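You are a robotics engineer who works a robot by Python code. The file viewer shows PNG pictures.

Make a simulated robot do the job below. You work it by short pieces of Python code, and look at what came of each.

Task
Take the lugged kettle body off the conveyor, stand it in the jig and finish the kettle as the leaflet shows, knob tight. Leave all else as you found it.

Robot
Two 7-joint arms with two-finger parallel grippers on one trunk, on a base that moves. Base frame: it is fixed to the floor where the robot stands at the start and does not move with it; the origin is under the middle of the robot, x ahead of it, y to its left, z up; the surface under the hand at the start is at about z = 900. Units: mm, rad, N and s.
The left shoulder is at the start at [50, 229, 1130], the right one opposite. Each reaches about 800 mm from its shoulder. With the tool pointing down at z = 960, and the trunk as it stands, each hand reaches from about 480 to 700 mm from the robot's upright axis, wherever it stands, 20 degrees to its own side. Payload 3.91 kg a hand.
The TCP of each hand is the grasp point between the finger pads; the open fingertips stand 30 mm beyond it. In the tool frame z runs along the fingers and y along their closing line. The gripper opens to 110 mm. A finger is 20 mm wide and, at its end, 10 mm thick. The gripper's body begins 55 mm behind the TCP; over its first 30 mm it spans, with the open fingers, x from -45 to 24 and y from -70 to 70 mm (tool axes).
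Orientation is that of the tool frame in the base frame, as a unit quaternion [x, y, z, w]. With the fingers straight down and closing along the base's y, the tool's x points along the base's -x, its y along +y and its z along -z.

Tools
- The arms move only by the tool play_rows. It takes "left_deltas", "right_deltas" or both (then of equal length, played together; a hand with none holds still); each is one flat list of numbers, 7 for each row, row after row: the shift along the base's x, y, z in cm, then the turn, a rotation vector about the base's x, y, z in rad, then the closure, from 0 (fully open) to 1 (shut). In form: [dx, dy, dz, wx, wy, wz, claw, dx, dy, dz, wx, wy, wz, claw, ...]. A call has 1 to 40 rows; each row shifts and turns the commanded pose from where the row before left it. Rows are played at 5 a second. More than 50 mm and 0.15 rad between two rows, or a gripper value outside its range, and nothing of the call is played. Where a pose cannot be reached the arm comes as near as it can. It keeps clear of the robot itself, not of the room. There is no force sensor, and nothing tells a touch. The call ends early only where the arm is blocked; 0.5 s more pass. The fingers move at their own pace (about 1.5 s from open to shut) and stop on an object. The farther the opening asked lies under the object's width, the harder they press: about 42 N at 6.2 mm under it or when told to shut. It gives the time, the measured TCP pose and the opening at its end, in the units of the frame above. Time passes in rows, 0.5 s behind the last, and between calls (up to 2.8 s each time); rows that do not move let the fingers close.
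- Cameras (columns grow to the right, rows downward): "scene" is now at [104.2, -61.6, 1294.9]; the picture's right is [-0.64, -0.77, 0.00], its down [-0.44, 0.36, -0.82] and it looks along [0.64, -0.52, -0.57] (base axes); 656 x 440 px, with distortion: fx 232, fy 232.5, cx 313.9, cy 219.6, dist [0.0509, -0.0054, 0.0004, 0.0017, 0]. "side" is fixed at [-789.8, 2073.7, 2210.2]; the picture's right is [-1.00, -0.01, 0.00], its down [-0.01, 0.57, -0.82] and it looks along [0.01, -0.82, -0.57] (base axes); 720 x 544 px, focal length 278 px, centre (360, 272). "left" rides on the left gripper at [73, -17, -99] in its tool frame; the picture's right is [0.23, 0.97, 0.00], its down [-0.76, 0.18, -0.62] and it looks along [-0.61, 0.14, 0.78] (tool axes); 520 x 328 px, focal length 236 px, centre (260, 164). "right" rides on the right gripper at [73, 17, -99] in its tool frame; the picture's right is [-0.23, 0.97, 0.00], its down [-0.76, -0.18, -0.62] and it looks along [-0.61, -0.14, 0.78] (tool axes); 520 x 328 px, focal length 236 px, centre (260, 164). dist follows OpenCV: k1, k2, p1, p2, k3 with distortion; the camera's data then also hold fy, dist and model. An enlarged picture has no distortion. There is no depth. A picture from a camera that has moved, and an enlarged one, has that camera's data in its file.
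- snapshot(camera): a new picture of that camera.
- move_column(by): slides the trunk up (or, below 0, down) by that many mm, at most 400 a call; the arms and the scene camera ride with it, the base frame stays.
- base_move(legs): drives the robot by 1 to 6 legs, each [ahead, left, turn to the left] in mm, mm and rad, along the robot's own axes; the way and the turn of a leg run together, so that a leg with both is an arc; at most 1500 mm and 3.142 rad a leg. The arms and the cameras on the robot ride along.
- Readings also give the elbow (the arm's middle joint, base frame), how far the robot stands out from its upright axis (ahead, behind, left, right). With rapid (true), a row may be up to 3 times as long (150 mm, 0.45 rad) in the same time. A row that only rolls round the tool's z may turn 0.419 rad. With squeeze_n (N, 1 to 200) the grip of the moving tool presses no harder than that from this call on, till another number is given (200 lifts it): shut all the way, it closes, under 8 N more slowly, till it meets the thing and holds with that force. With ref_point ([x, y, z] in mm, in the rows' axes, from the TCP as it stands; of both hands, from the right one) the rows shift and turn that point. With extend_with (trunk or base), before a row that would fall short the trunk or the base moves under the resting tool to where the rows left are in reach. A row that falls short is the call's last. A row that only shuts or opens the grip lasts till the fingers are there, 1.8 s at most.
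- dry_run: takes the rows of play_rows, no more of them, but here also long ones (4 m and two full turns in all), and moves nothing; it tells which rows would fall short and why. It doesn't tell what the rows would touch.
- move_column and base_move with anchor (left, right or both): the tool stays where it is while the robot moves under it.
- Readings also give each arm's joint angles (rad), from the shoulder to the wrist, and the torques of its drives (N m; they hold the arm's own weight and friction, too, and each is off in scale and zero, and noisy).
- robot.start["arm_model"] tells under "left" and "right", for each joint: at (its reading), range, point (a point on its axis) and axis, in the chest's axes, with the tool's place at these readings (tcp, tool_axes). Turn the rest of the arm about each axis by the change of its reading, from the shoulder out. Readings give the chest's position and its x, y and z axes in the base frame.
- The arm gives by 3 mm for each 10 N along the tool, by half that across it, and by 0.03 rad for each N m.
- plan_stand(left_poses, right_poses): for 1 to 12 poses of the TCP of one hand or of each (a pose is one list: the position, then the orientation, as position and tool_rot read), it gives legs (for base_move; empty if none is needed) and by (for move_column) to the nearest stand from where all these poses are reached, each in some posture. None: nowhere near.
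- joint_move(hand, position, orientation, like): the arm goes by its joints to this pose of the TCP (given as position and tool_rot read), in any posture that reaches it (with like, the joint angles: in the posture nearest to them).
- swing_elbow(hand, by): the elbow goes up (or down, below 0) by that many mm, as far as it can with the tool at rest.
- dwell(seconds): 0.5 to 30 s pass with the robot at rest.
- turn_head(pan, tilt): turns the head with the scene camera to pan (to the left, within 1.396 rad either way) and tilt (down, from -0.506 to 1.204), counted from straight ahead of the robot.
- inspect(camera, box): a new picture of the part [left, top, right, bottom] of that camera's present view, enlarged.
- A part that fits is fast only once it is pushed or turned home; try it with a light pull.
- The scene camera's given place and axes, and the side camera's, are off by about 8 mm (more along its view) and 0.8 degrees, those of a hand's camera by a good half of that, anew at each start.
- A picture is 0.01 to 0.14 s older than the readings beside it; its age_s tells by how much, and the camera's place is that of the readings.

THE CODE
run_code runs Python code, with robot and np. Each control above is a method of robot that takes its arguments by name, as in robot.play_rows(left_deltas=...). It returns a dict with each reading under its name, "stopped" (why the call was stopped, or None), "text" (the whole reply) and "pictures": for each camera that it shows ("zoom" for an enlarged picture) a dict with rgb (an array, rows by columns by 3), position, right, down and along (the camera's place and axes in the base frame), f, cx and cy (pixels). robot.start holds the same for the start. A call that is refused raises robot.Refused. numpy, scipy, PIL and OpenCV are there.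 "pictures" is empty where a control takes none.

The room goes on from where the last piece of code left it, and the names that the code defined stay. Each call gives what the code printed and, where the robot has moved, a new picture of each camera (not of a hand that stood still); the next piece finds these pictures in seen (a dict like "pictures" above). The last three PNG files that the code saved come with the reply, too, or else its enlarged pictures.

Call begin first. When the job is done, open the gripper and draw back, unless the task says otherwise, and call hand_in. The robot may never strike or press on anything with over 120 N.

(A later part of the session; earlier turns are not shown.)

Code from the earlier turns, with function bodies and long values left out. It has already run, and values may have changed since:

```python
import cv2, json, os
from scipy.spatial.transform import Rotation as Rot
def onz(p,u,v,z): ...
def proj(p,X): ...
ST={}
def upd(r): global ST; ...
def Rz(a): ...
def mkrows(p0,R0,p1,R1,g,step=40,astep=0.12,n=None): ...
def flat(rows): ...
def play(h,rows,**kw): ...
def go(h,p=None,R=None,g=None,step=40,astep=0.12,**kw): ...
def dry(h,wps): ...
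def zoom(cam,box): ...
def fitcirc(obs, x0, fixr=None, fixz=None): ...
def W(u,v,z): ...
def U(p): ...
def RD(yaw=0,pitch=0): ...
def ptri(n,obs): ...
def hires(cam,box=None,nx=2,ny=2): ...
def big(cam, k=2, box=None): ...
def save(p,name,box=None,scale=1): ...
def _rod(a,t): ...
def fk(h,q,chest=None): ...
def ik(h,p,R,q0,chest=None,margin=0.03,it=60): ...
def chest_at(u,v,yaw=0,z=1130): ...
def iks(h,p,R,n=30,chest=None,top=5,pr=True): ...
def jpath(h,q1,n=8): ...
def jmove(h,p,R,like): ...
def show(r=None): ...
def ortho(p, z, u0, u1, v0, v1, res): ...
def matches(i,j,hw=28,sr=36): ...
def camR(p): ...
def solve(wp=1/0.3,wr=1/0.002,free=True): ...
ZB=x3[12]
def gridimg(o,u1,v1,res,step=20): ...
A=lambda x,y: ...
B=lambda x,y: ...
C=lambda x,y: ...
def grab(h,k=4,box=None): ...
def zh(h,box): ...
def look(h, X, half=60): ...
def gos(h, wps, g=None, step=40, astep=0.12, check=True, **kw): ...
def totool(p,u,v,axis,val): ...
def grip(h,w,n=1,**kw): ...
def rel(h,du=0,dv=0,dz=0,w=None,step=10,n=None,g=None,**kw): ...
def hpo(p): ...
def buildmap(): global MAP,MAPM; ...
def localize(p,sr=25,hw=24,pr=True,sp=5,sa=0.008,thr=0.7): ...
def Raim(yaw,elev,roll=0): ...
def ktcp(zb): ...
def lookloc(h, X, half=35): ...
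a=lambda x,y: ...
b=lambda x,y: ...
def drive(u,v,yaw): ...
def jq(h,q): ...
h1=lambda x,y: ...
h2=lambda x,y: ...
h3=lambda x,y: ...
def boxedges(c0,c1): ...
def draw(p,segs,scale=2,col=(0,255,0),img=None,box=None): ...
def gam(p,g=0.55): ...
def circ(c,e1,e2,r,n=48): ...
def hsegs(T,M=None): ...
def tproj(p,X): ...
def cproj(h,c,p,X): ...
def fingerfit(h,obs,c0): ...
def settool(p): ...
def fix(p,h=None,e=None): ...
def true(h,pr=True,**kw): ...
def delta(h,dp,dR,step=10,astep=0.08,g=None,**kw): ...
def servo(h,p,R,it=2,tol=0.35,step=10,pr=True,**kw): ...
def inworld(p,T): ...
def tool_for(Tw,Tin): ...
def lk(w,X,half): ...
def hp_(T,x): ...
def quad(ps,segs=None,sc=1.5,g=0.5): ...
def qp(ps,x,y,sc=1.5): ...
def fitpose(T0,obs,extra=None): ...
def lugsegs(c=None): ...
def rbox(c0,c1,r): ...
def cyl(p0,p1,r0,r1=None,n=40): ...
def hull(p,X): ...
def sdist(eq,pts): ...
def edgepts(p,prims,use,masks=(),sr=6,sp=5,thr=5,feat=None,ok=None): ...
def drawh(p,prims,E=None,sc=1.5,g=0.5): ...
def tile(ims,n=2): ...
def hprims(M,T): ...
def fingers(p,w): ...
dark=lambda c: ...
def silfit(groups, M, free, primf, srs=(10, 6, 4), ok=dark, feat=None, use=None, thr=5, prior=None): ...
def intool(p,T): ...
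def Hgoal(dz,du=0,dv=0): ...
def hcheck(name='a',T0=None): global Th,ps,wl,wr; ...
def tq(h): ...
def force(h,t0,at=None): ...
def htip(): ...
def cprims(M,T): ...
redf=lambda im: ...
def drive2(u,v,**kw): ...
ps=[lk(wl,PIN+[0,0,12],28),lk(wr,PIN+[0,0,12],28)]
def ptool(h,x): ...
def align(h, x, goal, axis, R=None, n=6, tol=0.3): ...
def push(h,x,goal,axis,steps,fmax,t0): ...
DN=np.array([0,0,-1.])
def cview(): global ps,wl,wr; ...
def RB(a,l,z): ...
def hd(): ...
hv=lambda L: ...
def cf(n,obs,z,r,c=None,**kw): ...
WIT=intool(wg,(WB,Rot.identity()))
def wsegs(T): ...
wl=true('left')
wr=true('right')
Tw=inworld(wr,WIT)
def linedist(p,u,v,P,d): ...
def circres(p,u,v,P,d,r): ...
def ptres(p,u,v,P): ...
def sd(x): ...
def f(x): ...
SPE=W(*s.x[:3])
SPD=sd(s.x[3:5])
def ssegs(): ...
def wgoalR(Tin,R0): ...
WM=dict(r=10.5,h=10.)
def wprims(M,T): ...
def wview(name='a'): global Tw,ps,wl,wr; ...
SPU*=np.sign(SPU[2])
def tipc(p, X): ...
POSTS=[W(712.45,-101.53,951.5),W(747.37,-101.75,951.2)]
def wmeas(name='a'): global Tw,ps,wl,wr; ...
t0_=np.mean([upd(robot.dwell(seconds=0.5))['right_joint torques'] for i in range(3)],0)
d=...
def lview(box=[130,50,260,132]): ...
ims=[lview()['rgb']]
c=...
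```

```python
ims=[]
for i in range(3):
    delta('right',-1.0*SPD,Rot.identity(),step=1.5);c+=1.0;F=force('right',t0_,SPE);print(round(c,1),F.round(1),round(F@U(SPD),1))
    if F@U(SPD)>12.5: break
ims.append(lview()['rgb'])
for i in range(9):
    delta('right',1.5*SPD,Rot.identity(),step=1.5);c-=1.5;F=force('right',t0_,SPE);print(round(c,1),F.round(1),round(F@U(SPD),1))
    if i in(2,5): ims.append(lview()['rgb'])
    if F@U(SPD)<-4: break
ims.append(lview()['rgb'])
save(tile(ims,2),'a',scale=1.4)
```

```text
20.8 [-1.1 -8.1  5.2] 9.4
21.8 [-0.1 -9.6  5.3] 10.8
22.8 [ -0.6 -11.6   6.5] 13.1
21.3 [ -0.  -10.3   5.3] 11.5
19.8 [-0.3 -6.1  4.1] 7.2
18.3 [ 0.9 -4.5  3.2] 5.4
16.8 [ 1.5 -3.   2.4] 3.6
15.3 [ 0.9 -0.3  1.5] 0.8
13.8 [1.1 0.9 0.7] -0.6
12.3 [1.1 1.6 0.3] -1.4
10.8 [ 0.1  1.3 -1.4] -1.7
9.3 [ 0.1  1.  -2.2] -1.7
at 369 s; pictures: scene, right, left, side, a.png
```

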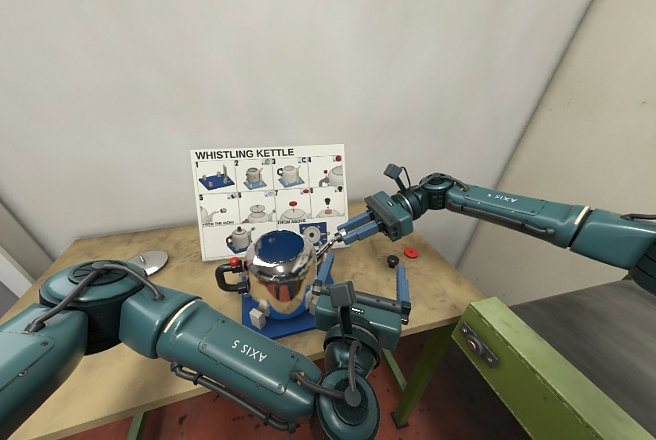

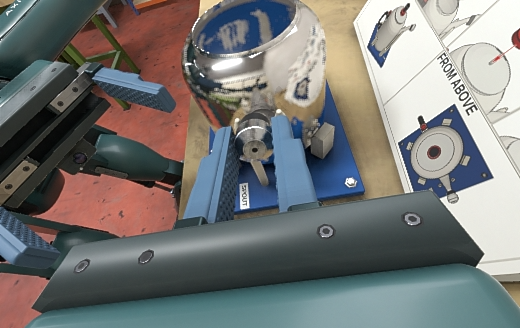

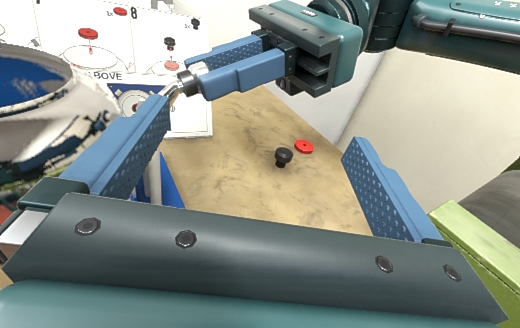

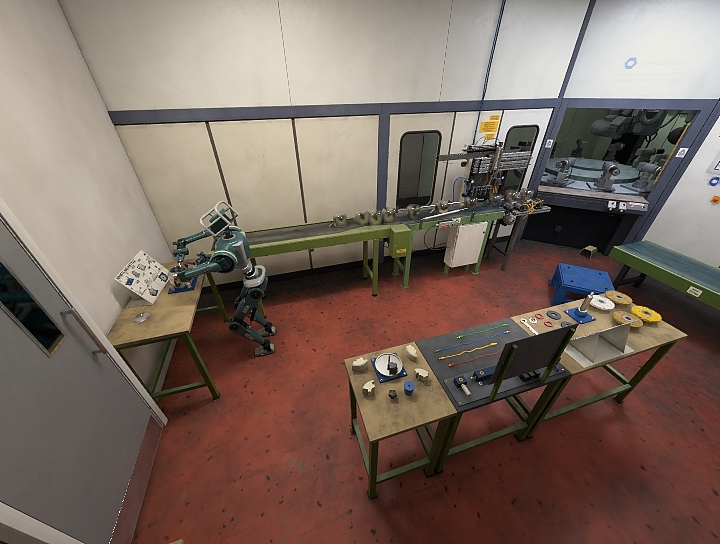

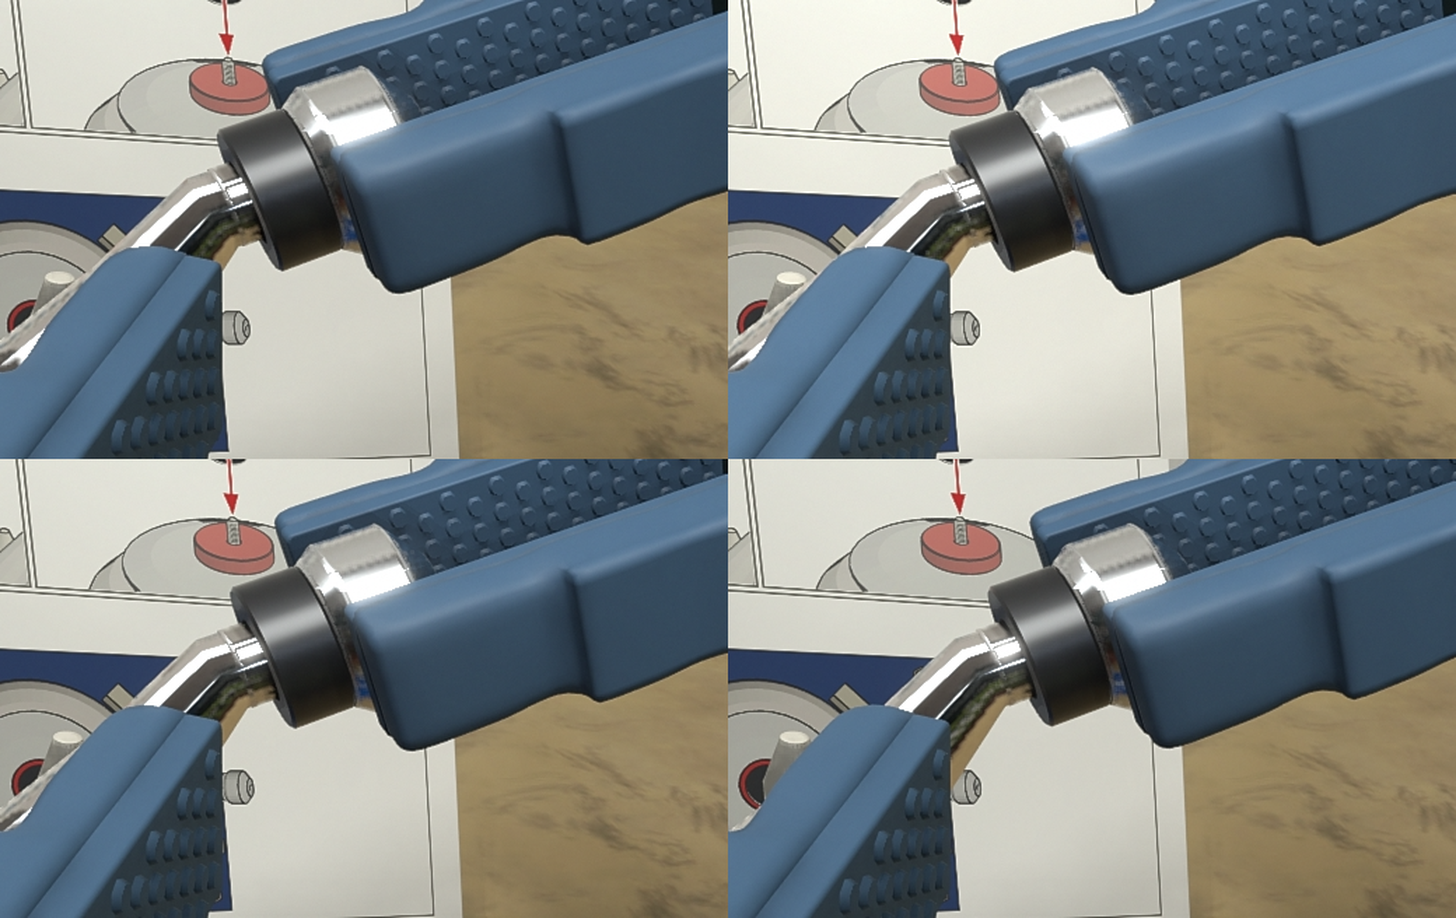

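```python
delta('right',-3.5*SPD,Rot.identity(),step=1.2);print(force('right',t0_,SPE).round(1))
grip('right',45);delta('right',60*SPD,Rot.identity(),step=10)
upd(robot.dwell(seconds=0.5));save(lview([100,40,260,141]),'a',scale=2)
gos('left',[(W(600,-60,1090),Raim(-0.55,0.1))],step=20)
gos('right',[(W(720,-300,1090),Raim(np.pi/2,1.2))],step=25,g=0);show()
pt=W(720,330,1090);Rt=RD(1.9,0);q,ok=ik('left',pt,Rt,[2.1,1.08,-1.83,1.7,-1.27,1.78,-0.5]);print(q,ok);jpath('left',q,4)
```

```text
[-0.1 -0.6  0.3]
t 377.1 stopped None base room [241.99   39.034] -0.106 chest z 1127.7
left [ 598.5  -60.2 1091.3] w 109.9 x [ 0.081 -0.057  0.995] z [ 0.848 -0.52  -0.099] 
    q [1.478, 0.204, -1.588, 2.407, 0.005, -1.759, -1.602] tq [10.51, -0.14, 5.8, 2.2, -0.77, -0.01, 0.08] elb [ 625.  274. 1098.]
right [ 718.8 -303.7 1090.8] w 109.6 x [0.001 0.934 0.357] z [ 0.002  0.357 -0.934] 
    q [1.936, 0.906, -1.688, 1.319, -1.045, 1.665, -1.199] tq [11.91, -3.41, 6.48, -0.86, 0.24, -0.11, 0.04] elb [ 436. -442. 1199.]
[ 2.122  1.063 -1.814  1.678 -1.282  1.783 -0.523] True
  tcp [ 599.  -61. 1091.] z [ 0.85 -0.52 -0.1 ] elbow [ 625.  274. 1099.] wrist [ 438.   38. 1110.]
  tcp [ 624. -113. 1163.] z [ 0.46 -0.86  0.21] elbow [ 616.  340. 1146.] wrist [ 536.   51. 1124.]
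  tcp [ 642.  -83. 1149.] z [ 0.07 -0.99 -0.09] elbow [ 587.  403. 1185.] wrist [ 629.  106. 1165.]
  tcp [ 708.   70. 1087.] z [ 0.07 -0.69 -0.72] elbow [ 542.  460. 1208.] wrist [ 696.  202. 1223.]
  tcp [ 720.  330. 1090.] z [-0. -0. -1.] elbow [ 487.  508. 1211.] wrist [ 720.  330. 1280.]
at 377 s; pictures: scene, right, left, side, a.png
```

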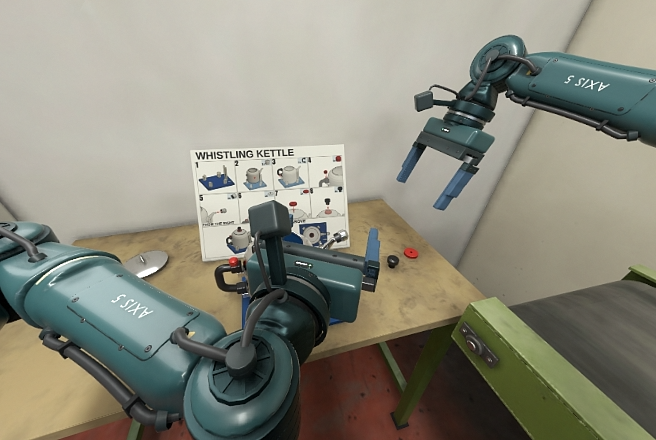

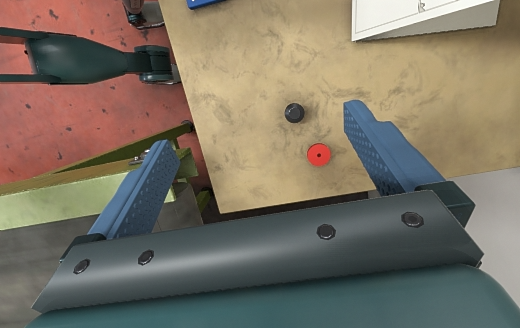

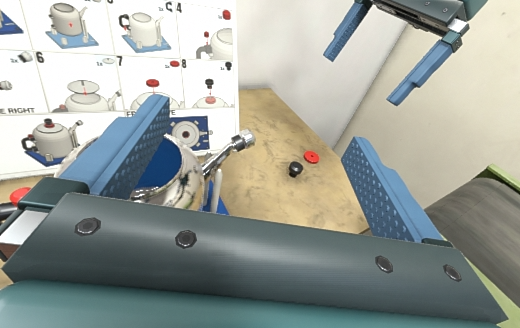

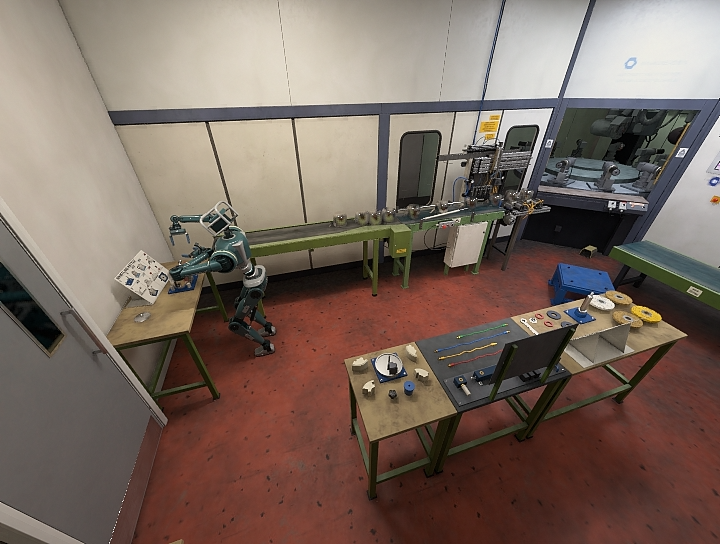

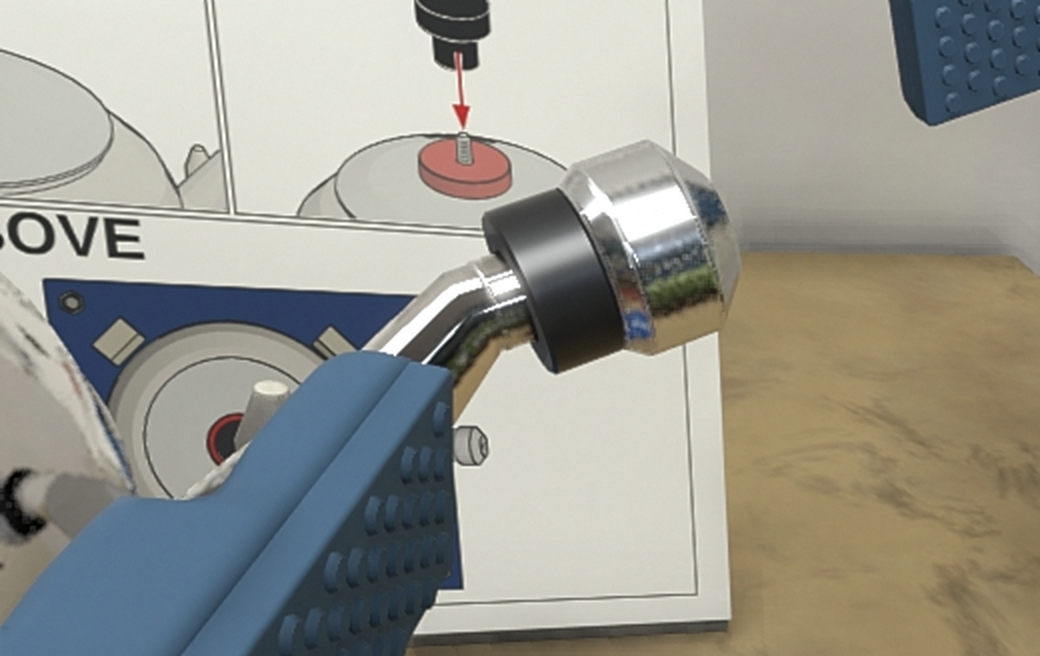

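```python
gos('right',[(W(690,-380,1090),RD(-1.57,0))],step=25)
jmove('left',pt,Rt,q)
drive(280,100,-0.25);show()
upd(robot.turn_head(pan=0.3,tilt=0.65))
gos('left',[(W(860,340,980),RD(0.3,0))],step=25);upd(robot.dwell(seconds=0.6))
LD1=lookloc('left',W(930,335,835),65);save(LD1,'a',scale=2)
gos('left',[(W(925,345,950),RD(1.6,0))],step=25);upd(robot.dwell(seconds=0.6));show()
LD2=lookloc('left',W(930,335,835),65);save(LD2,'b',scale=2)
```

```text
t 385.5 stopped None base room [278.044 103.271] -0.251 chest z 1127.2
left [ 795.3  319.6 1089.9] w 109.9 x [ 0.187 -0.982 -0.002] z [-0.001  0.001 -1.   ] 
    q [2.07, 1.066, -1.745, 1.676, -1.304, 1.81, -0.513] tq [11.1, -3.06, 6.54, 0.75, 0.21, -0.15, 0.06] elb [ 591.  528. 1205.]
right [ 665.6 -378.2 1091.6] w 109.6 x [0.146 0.989 0.004] z [-0.     0.004 -1.   ] 
    q [2.058, 0.979, -1.801, 1.421, -1.326, 1.787, -1.239] tq [11.14, -4.41, 6.36, -1.66, -0.05, 0.05, 0.03] elb [ 376. -413. 1212.]
loc n 212 shift [ 0.07 -0.33  1.4 ] rot mrad [-0.7 -1.9  1.2] res 0.059
t 393.6 stopped None base room [278.014 103.176] -0.251 chest z 1131.7
left [924.4 345.4 951.3] w 109.9 x [ 0.03 -1.    0.  ] z [ 0.003 -0.    -1.   ] 
    q [1.691, 0.848, -1.759, 1.101, -1.457, 1.517, -1.047] tq [15.08, -0.2, 5.93, 1.18, 0.15, 0.01, 0.06] elb [ 650.  469. 1154.]
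right [ 665.7 -377.8 1091.2] w 109.6 x [0.146 0.989 0.005] z [-0.003  0.005 -1.   ] 
    q [2.053, 0.983, -1.805, 1.426, -1.33, 1.778, -1.237] tq [11.03, -4.12, 6.61, -1.42, -0.01, -0.01, 0.01] elb [ 374. -416. 1213.]
loc n 241 shift [-0.4  -0.88 -1.13] rot mrad [-0.   1.9  1.7] res 0.067
at 394 s; pictures: scene, right, left, side, a.png, b.png
```

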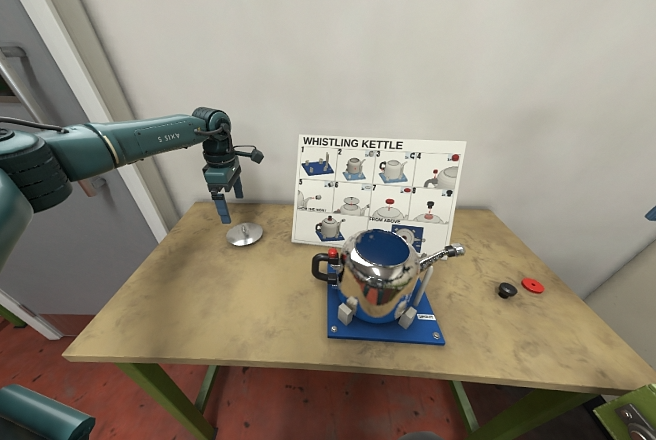

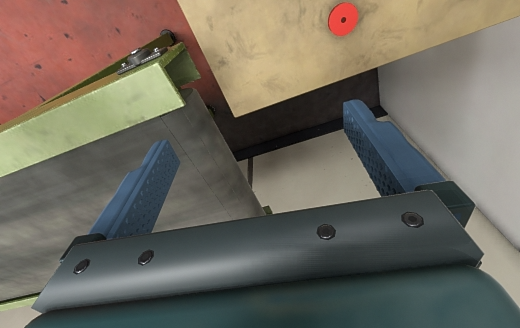

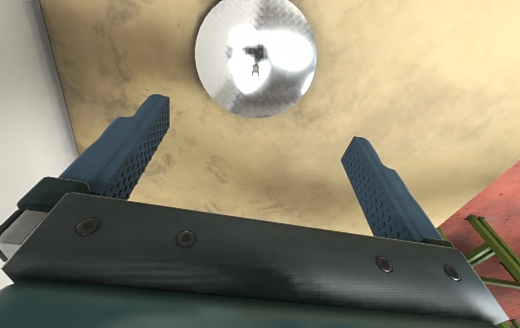

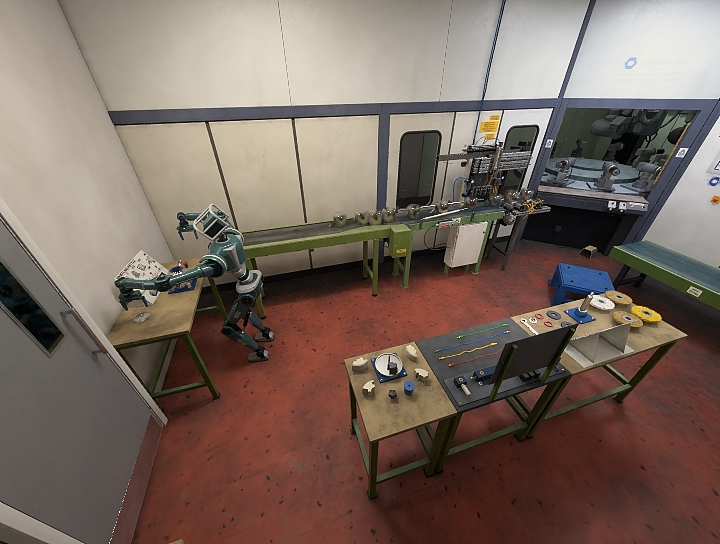

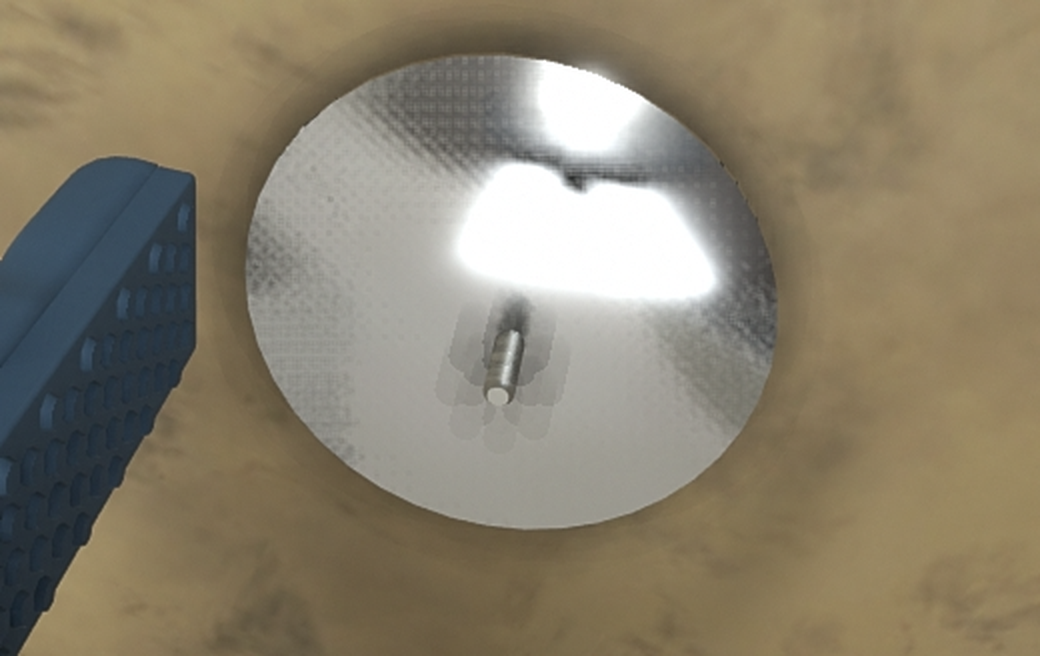

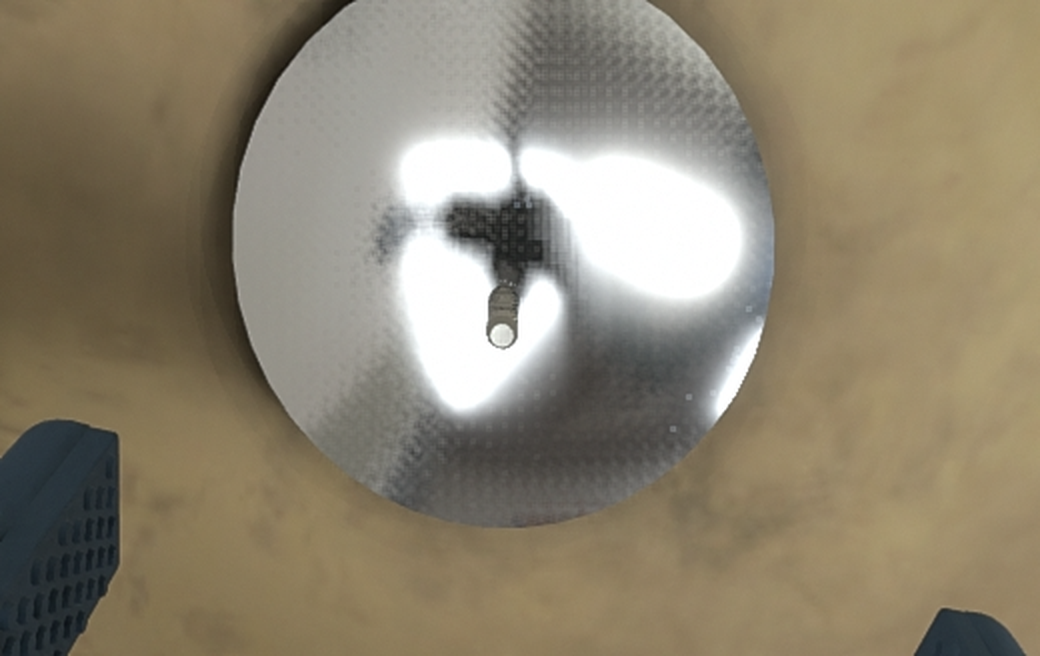

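```python
ST_=ptri('stud top',[(LD1,498/2,396/2),(LD2,502.5/2,334/2)])
ptri('stud foot',[(LD1,510/2,342/2),(LD2,504/2,299/2)])
x=cf('rim',[(LD1,[(246,265),(530,529),(778,310),(480,55),(300,130),(330,452),(700,473),(720,165)]),(LD2,[(233,240),(510,527),(774,240),(300,441),(700,441),(300,52),(710,52)])],830,52,c=ST_)
print('stud dia',30/2*((ST_-LD2['position'])@LD2['along'])/LD2['f'])
save(look('scene',ST_-[0,0,20],45),'a')
```

```text
stud top room [933.375 333.123 857.862] [0.1, 0.1]
stud foot room [933.367 333.062 838.073] [0.1, 0.1]
rim [933.363 333.138 830.028] 52.87 1.6
stud dia 5.294701371330797
at 394 s; pictures: a.png
```

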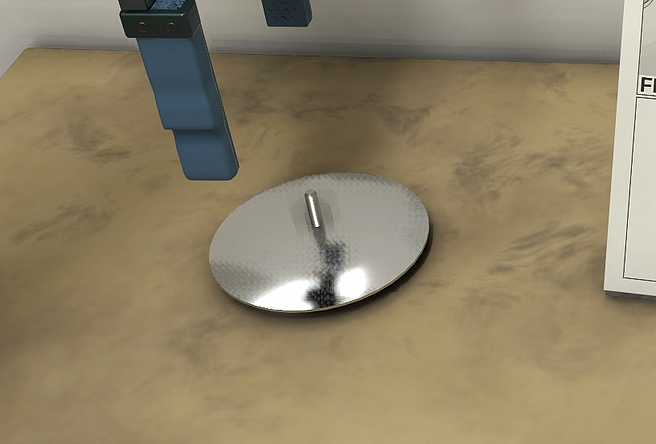

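```python
LB=W(933.37,333.1,ZB);Rg=RD(1.6,0);pg=LB+[0,0,50.5]
grip('left',22)
servo('left',pg+[0,0,25],Rg,it=1,step=10)
servo('left',pg,Rg,it=3,step=4,tol=0.45)
grip('left',0,squeeze_n=12);print(ST['left_width'])
grip('left',0,squeeze_n=200);print(ST['left_width'])
wg=true('left');LIT=intool(wg,(LB,Rot.identity()));print(LIT[0],LIT[1].apply([0,0,1]))
rel('left',dz=30,step=6);upd(robot.dwell(seconds=0.5))
def lsegs(T): return [T[1].apply(circ([0,0,h],[1,0,0],[0,1,0],r,96))+T[0] for h,r in((0,47),(9.7,52.9),(17.7,2.9),(37.5,2.2))]
w=true('left');save(draw(w,lsegs(inworld(w,LIT)),1),'a')
gos('right',[(W(730,-200,1090),RD(np.pi/2-2*np.pi+1.6,0)),(W(730,-50,1060),RD(-3*np.pi/2+0.3,0))],step=30);upd(robot.dwell(seconds=0.6));show()
M1=localize(grab('right',3,[85,0,431,218]),pr=False);w=true('right')
for k in('position','right','down','along'): M1[k]=w[k]
save(M1,'b')
```

```text
err [  8.73 -11.18 -56.2 ] mrad [-0.6  1.  -1.9] loc
 err [-0.54 -0.74  0.13] mrad [-1.4  1.9 -1.4] loc
 err [ -0.53  -0.73 -24.88] mrad [-1.7  2.1 -1.6] loc
 err [0.52 0.61 1.35] mrad [ 4.1 -4.5 -0.6] loc
 err [-0.36 -0.41  0.57] mrad [ 3.6 -5.4 -0.3] loc
 err [-0.1  -0.14 -1.5 ] mrad [-5.5  3.2 -0.1] loc
4.9
4.0
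loc n 96 shift [-0.72 -1.84 -0.37] rot mrad [ 4.6  0.2 -1.4] res 0.074
[ 0.545  0.18  52.042] [-0.006 -0.002 -1.   ]
loc n 124 shift [ 0.62 -0.62 -0.12] rot mrad [ 3.   1.6 -0.8] res 0.07
t 411.6 stopped None base room [278.014 103.176] -0.251 chest z 1132.0
left [935.2 335.4 901.9] w 4.0 x [ 0.029 -1.    -0.003] z [ 0.005  0.004 -1.   ] 
    q [1.585, 0.789, -1.754, 1.028, -1.477, 1.426, -1.059] tq [15.64, 0.3, 5.77, 1.19, 0.12, -0.01, 0.09] elb [ 661.  452. 1132.]
right [ 729.2  -48.7 1059.9] w 109.6 x [ 0.302 -0.953  0.004] z [-0.001 -0.004 -1.   ] 
    q [2.128, 0.244, -1.97, 1.463, -1.002, 1.417, 2.079] tq [12.28, 1.52, 5.79, -2.99, -0.03, -0.01, -0.02] elb [ 513. -254. 1287.]
loc n 78 shift [ 0.26 -0.2   1.54] rot mrad [-0.3 -1.  -1.6] res 0.07
at 412 s; pictures: scene, right, left, side, a.png, b.png
```

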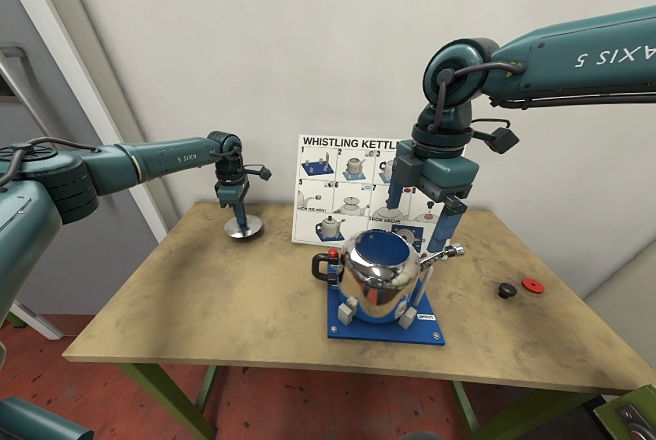

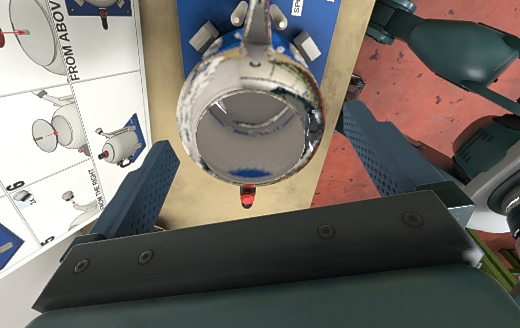

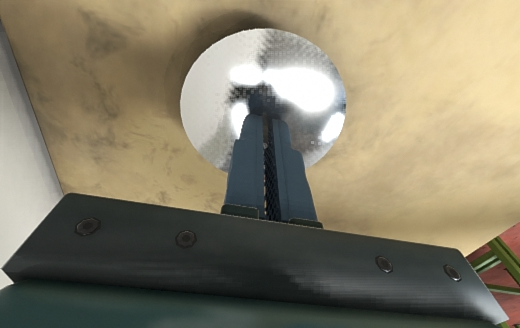

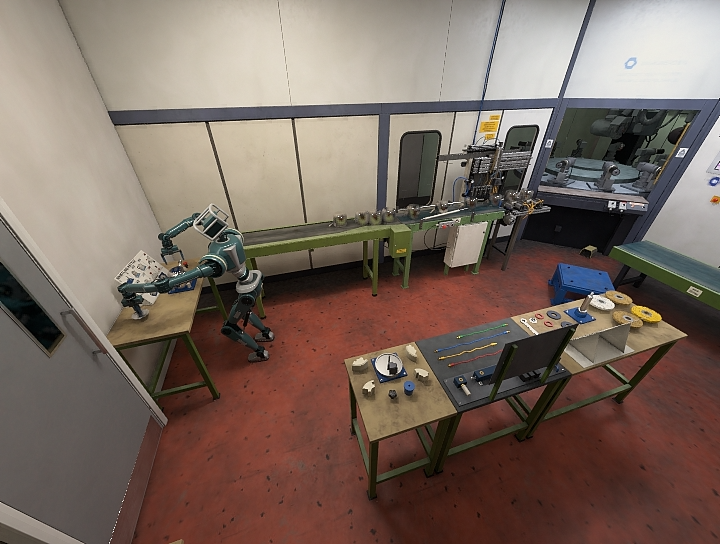

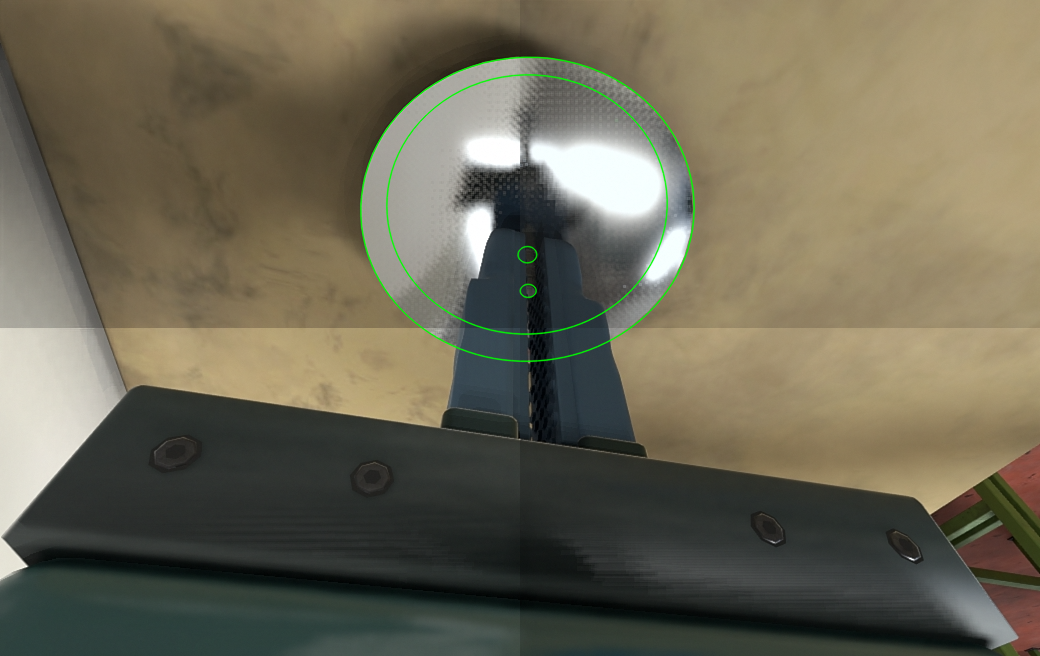

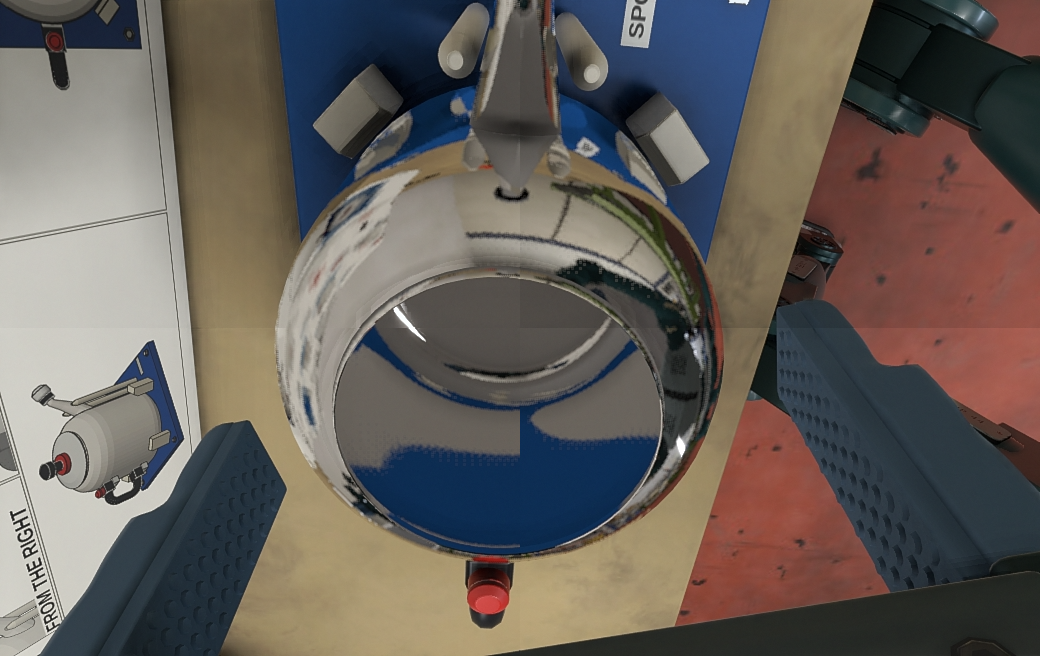

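```python
pts=[(500,277),(336,420),(660,420),(500,553),(380,318),(612,316),(385,516),(615,516)]
for z in(980,981,982):
    x,e=fitcirc([(M1,pts)],[*W(730.5,-9,z),48],fixz=z);print(z,U([x[0],x[1],z]),x[3],e)
x,e=fitcirc([(M1,pts)],[*W(730.5,-9,981),48],fixz=981);MO=np.array([x[0],x[1],982.])
print('cap top',U(onz(M1,487,598,968.6)),'posts',ptres(M1,455,61,POSTS[1]),ptres(M1,592,74,POSTS[0]))
iks('right',W(690,-210,1010),Raim(1.25,0.1),top=3)
gos('right',[(W(700,-230,1090),RD(-3*np.pi/2+1.6,0)),(W(690,-260,1090),Raim(1.3,1.0)),(W(665,-200,1020),Raim(1.2,0.15))],step=30);show()
gos('left',[(W(900,330,1080),Rg),(W(760,150,1085),Rg),(MO+[0,0,52+30],Rg)],step=25);upd(robot.dwell(seconds=0.6))
align('left',LIT[0],MO+[0,0,8],DN,Rg,n=3,tol=0.5)
def dview(segs,X,half=65,name='a'):
    global wl,wr,ps
    wl=true('left',pr=False);wr=true('right',pr=False);ps=[lk(wl,X,half),lk(wr,X,half)]
    save(tile([draw(p,segs(),2) for p in ps],1),name)
mseg=lambda:[circ(MO-[0,0,1],[1,0,0],[0,1,0],48.2,96)]
dview(lambda:lsegs(inworld(wl,LIT))+mseg(),MO+[0,0,10])
```

```text
980 [731.102  -7.783 980.   ] 49.57774734362506 [-0.  -0.2 -0.3 -0.2  0.   0.2  0.3  0.2]
981 [731.121  -8.438 981.   ] 49.306484021056825 [-0.  -0.2 -0.3 -0.2  0.   0.2  0.3  0.2]
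982 [731.139  -9.094 982.   ] 49.035220702381686 [-0.  -0.2 -0.3 -0.2  0.   0.2  0.3  0.2]
cap top [731.348  75.897 968.6  ] posts [0.887 0.247] [0.43  0.362]
right 15 solutions
  margin 0.91 [ 1.202  1.141 -1.406  1.604 -0.175  1.027 -1.706] elbow [ 338. -433. 1082.]
  margin 0.91 [ 1.228  1.142 -1.441  1.604 -0.158  1.025 -1.719] elbow [ 338. -433. 1085.]
  margin 0.91 [ 1.28   1.144 -1.511  1.604 -0.123  1.022 -1.745] elbow [ 340. -434. 1091.]
t 418.3 stopped None base room [278.014 103.176] -0.251 chest z 1132.2
left [935.1 335.4 901.9] w 4.0 x [ 0.029 -1.    -0.003] z [ 0.005  0.004 -1.   ] 
    q [1.585, 0.789, -1.754, 1.028, -1.477, 1.426, -1.059] tq [16.1, 0.82, 5.81, 1.2, 0.13, -0.06, 0.05] elb [ 661.  452. 1132.]
right [ 666.4 -201.4 1019.2] w 109.6 x [0.057 0.142 0.988] z [ 0.359  0.921 -0.153] 
    q [1.262, 1.251, -1.463, 1.778, -0.204, 0.904, -1.651] tq [9.09, 2.27, 7.33, 0.31, 0.6, 0.16, 0.05] elb [ 311. -441. 1100.]
 lat [2.96 2.4  0.  ] ax 24.07 rot 4.3
 lat [-0.65  1.17  0.  ] ax -0.11 rot 5.5
 lat [-0.82  0.19  0.  ] ax -0.58 rot 5.4
at 428 s; pictures: scene, right, left, side, a.png
```

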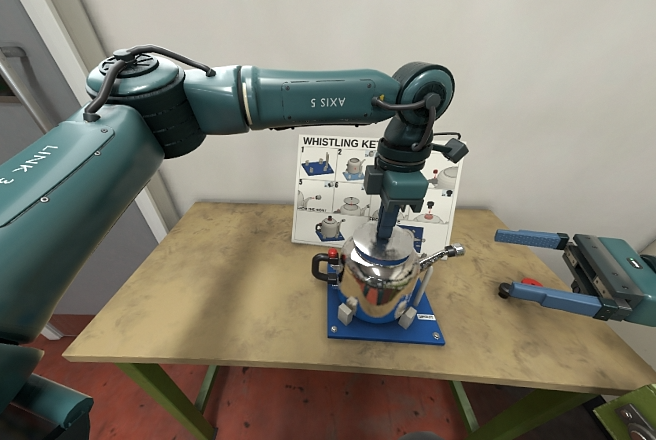

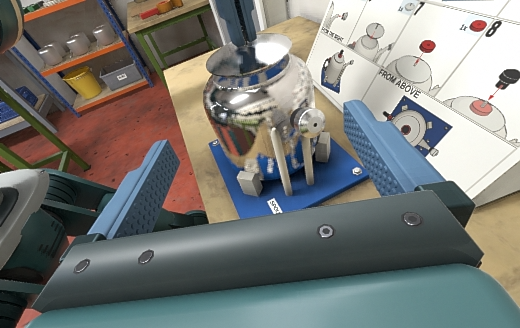

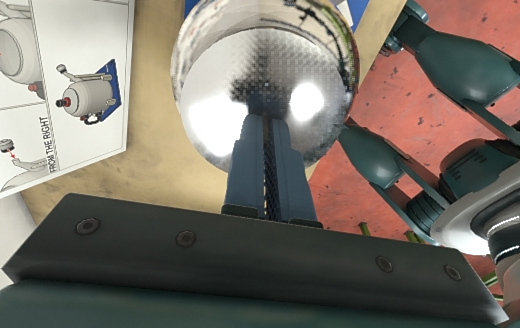

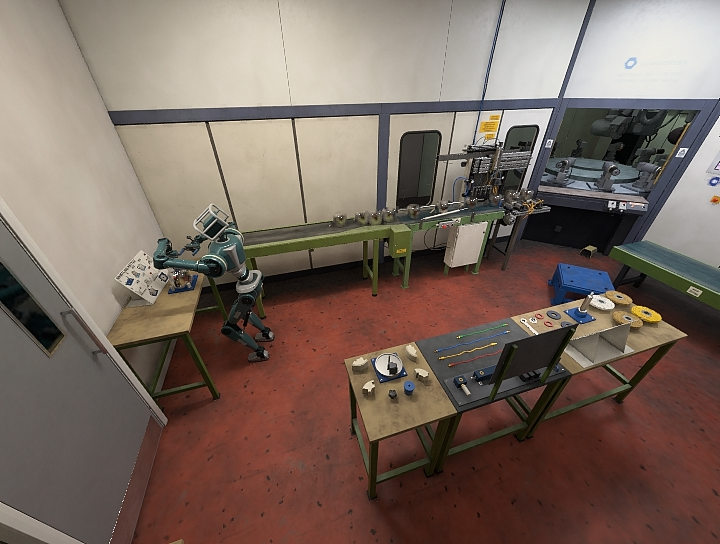

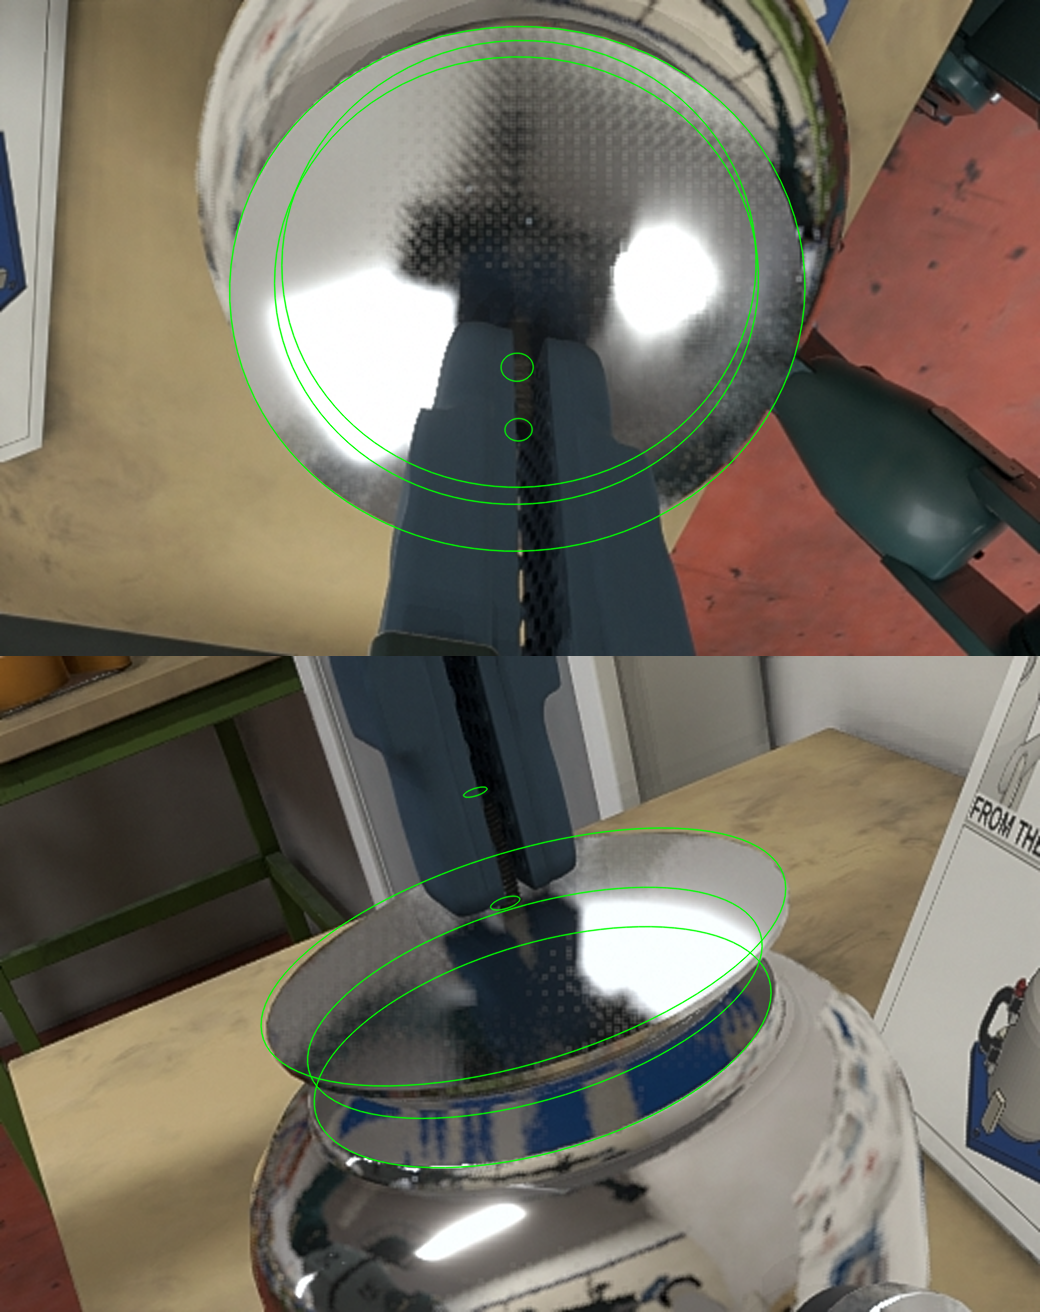

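```python
rel('left',0,75,25,step=15);upd(robot.dwell(seconds=0.6))
wl=true('left');wr=true('right');ps=[lk(wl,MO,50),lk(wr,MO,40)]
save(ps[0],'a',scale=2);save(ps[1],'b',scale=2)
```

```text
loc n 138 shift [ 0.34 -0.35 -0.21] rot mrad [0.5 0.  0.2] res 0.059
loc n 223 shift [-0.58  0.28 -0.88] rot mrad [-1.2  0.8 -1.1] res 0.086
at 430 s; pictures: scene, left, side, a.png, b.png
```

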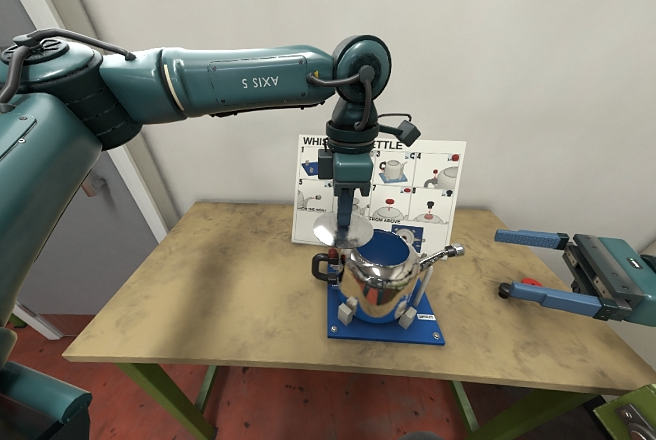

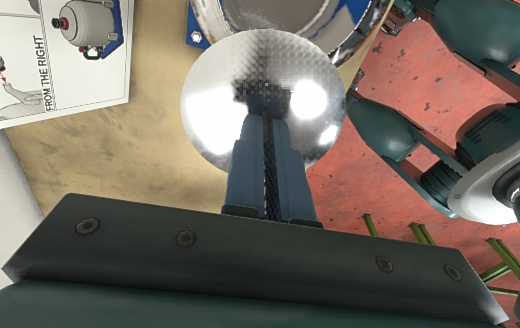

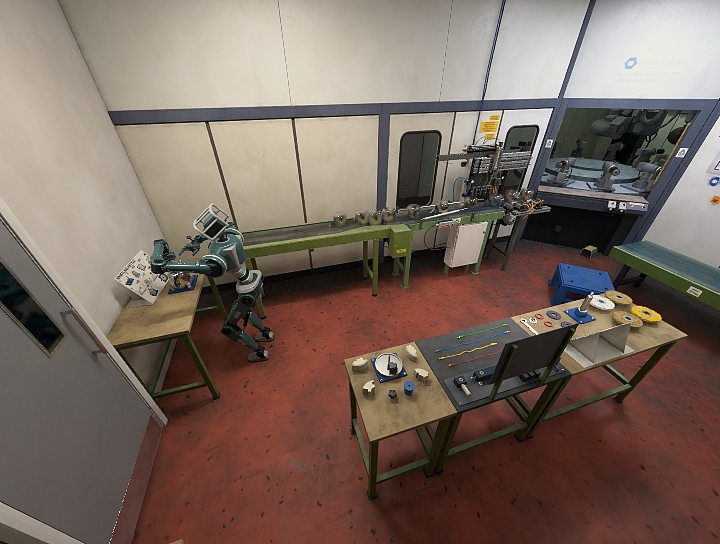

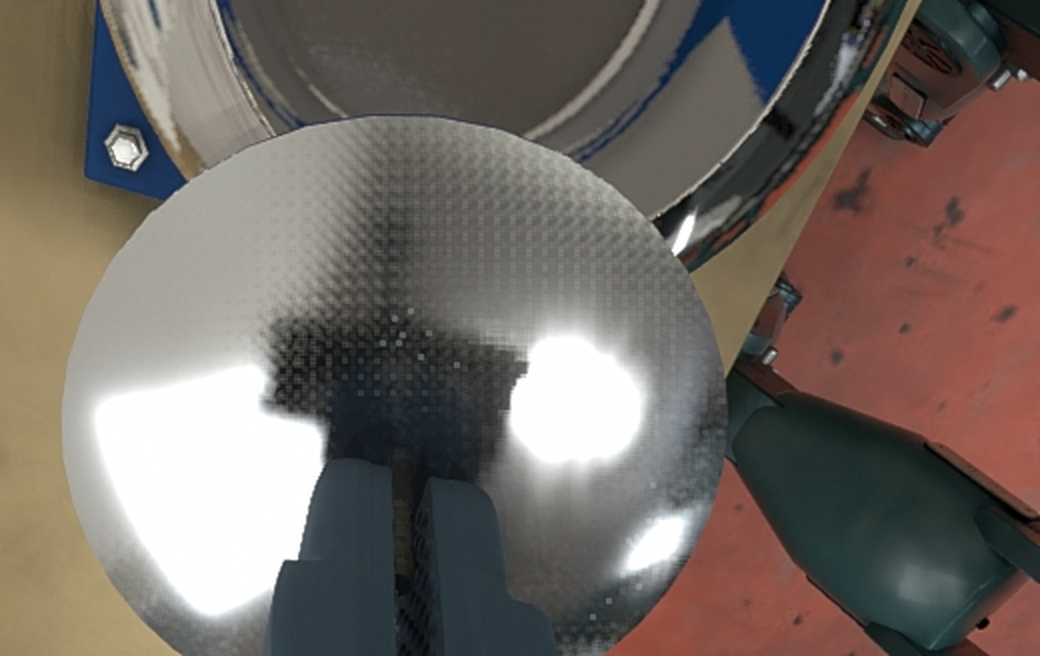

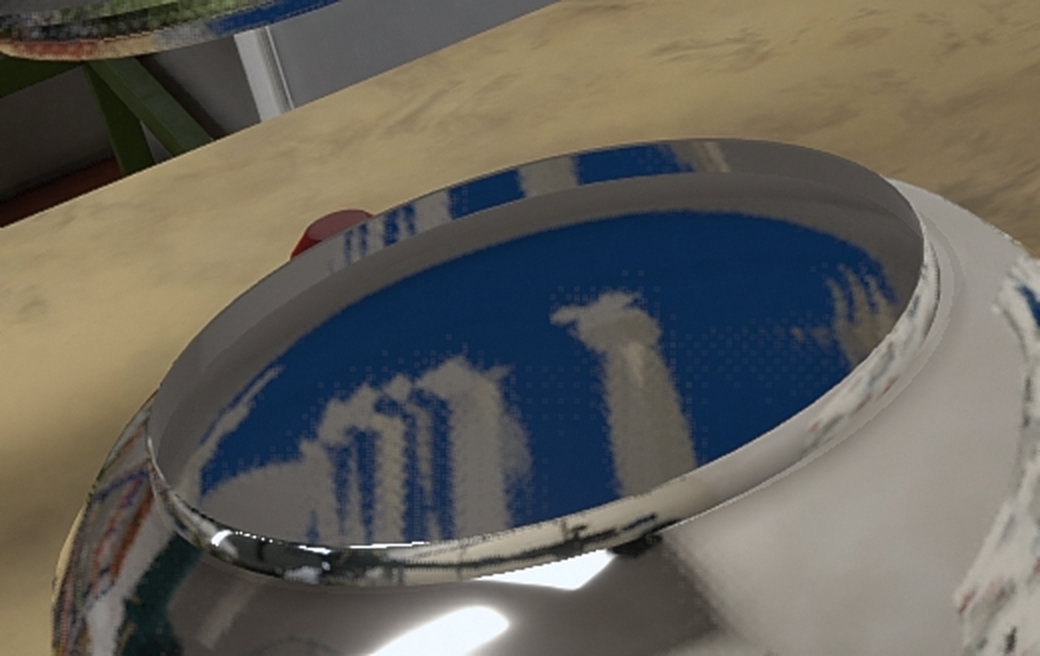

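```python
x=cf('mouth',[(ps[1],[(350,546),(500,532),(700,467),(850,376),(922,250),(151,440),(200,513),(500,173),(720,141),(850,162),(300,254)]),(ps[0],[(217,10),(244,80),(276,132),(656,217),(759,119),(827,5)])],982,49,c=MO)
MO=x[:3].copy()
rel('left',0,-75,0,step=15);rel('left',0,0,-22,step=8);upd(robot.dwell(seconds=0.5))
ok=align('left',LIT[0],MO+[0,0,3],DN,Rg,n=6,tol=0.5)
t0_=np.mean([upd(robot.dwell(seconds=0.5))['left_joint torques'] for i in range(3)],0)
if ok: push('left',LIT[0],MO,DN,[1.5]*11,7,t0_)
dview(lambda:[],MO+[0,0,5],55)
```

```text
mouth [730.675  -9.28  981.906] 48.65 0.5
 lat [-0.97 -0.21  0.  ] ax 9.26 rot 4.8
 lat [-0.05 -1.22  0.  ] ax -1.45 rot 5.1
 lat [ 0.08 -0.35  0.  ] ax 0.88 rot 5.9
 step 1.5 depth -1.98 lat [0.1  0.11 0.  ] F [-0.2  0.2  1.3] Fa 1.3 w 4.0
 step 1.5 depth -0.87 lat [-0.18  0.31  0.  ] F [-0.2  0.2  0.7] Fa 0.7 w 4.0
 step 1.5 depth 0.95 lat [0.12 0.04 0.  ] F [0.1 0.2 0.8] Fa 0.8 w 4.0
 step 1.5 depth 2.29 lat [ 0.27 -0.93  0.  ] F [-0.4  0.3  0.2] Fa 0.2 w 4.0
 step 1.5 depth 3.93 lat [ 0.07 -0.02  0.  ] F [-0.2 -0.3  0.7] Fa 0.7 w 4.0
 step 1.5 depth 6.02 lat [ 0.3  -0.09  0.  ] F [-0.1 -0.1  0.7] Fa 0.7 w 4.0
 step 1.5 depth 7.0 lat [ 0.11 -0.12  0.  ] F [ 0.2 -0.6  0.5] Fa 0.5 w 4.0
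 step 1.5 depth 6.32 lat [ 0.18 -0.1   0.  ] F [-0.2 -0.2  2.8] Fa 2.8 w 4.0
 step 1.5 depth 7.24 lat [ 0.39 -0.17  0.  ] F [0.  0.  7.5] Fa 7.5 w 4.0
at 441 s; pictures: scene, left, side, a.png
```

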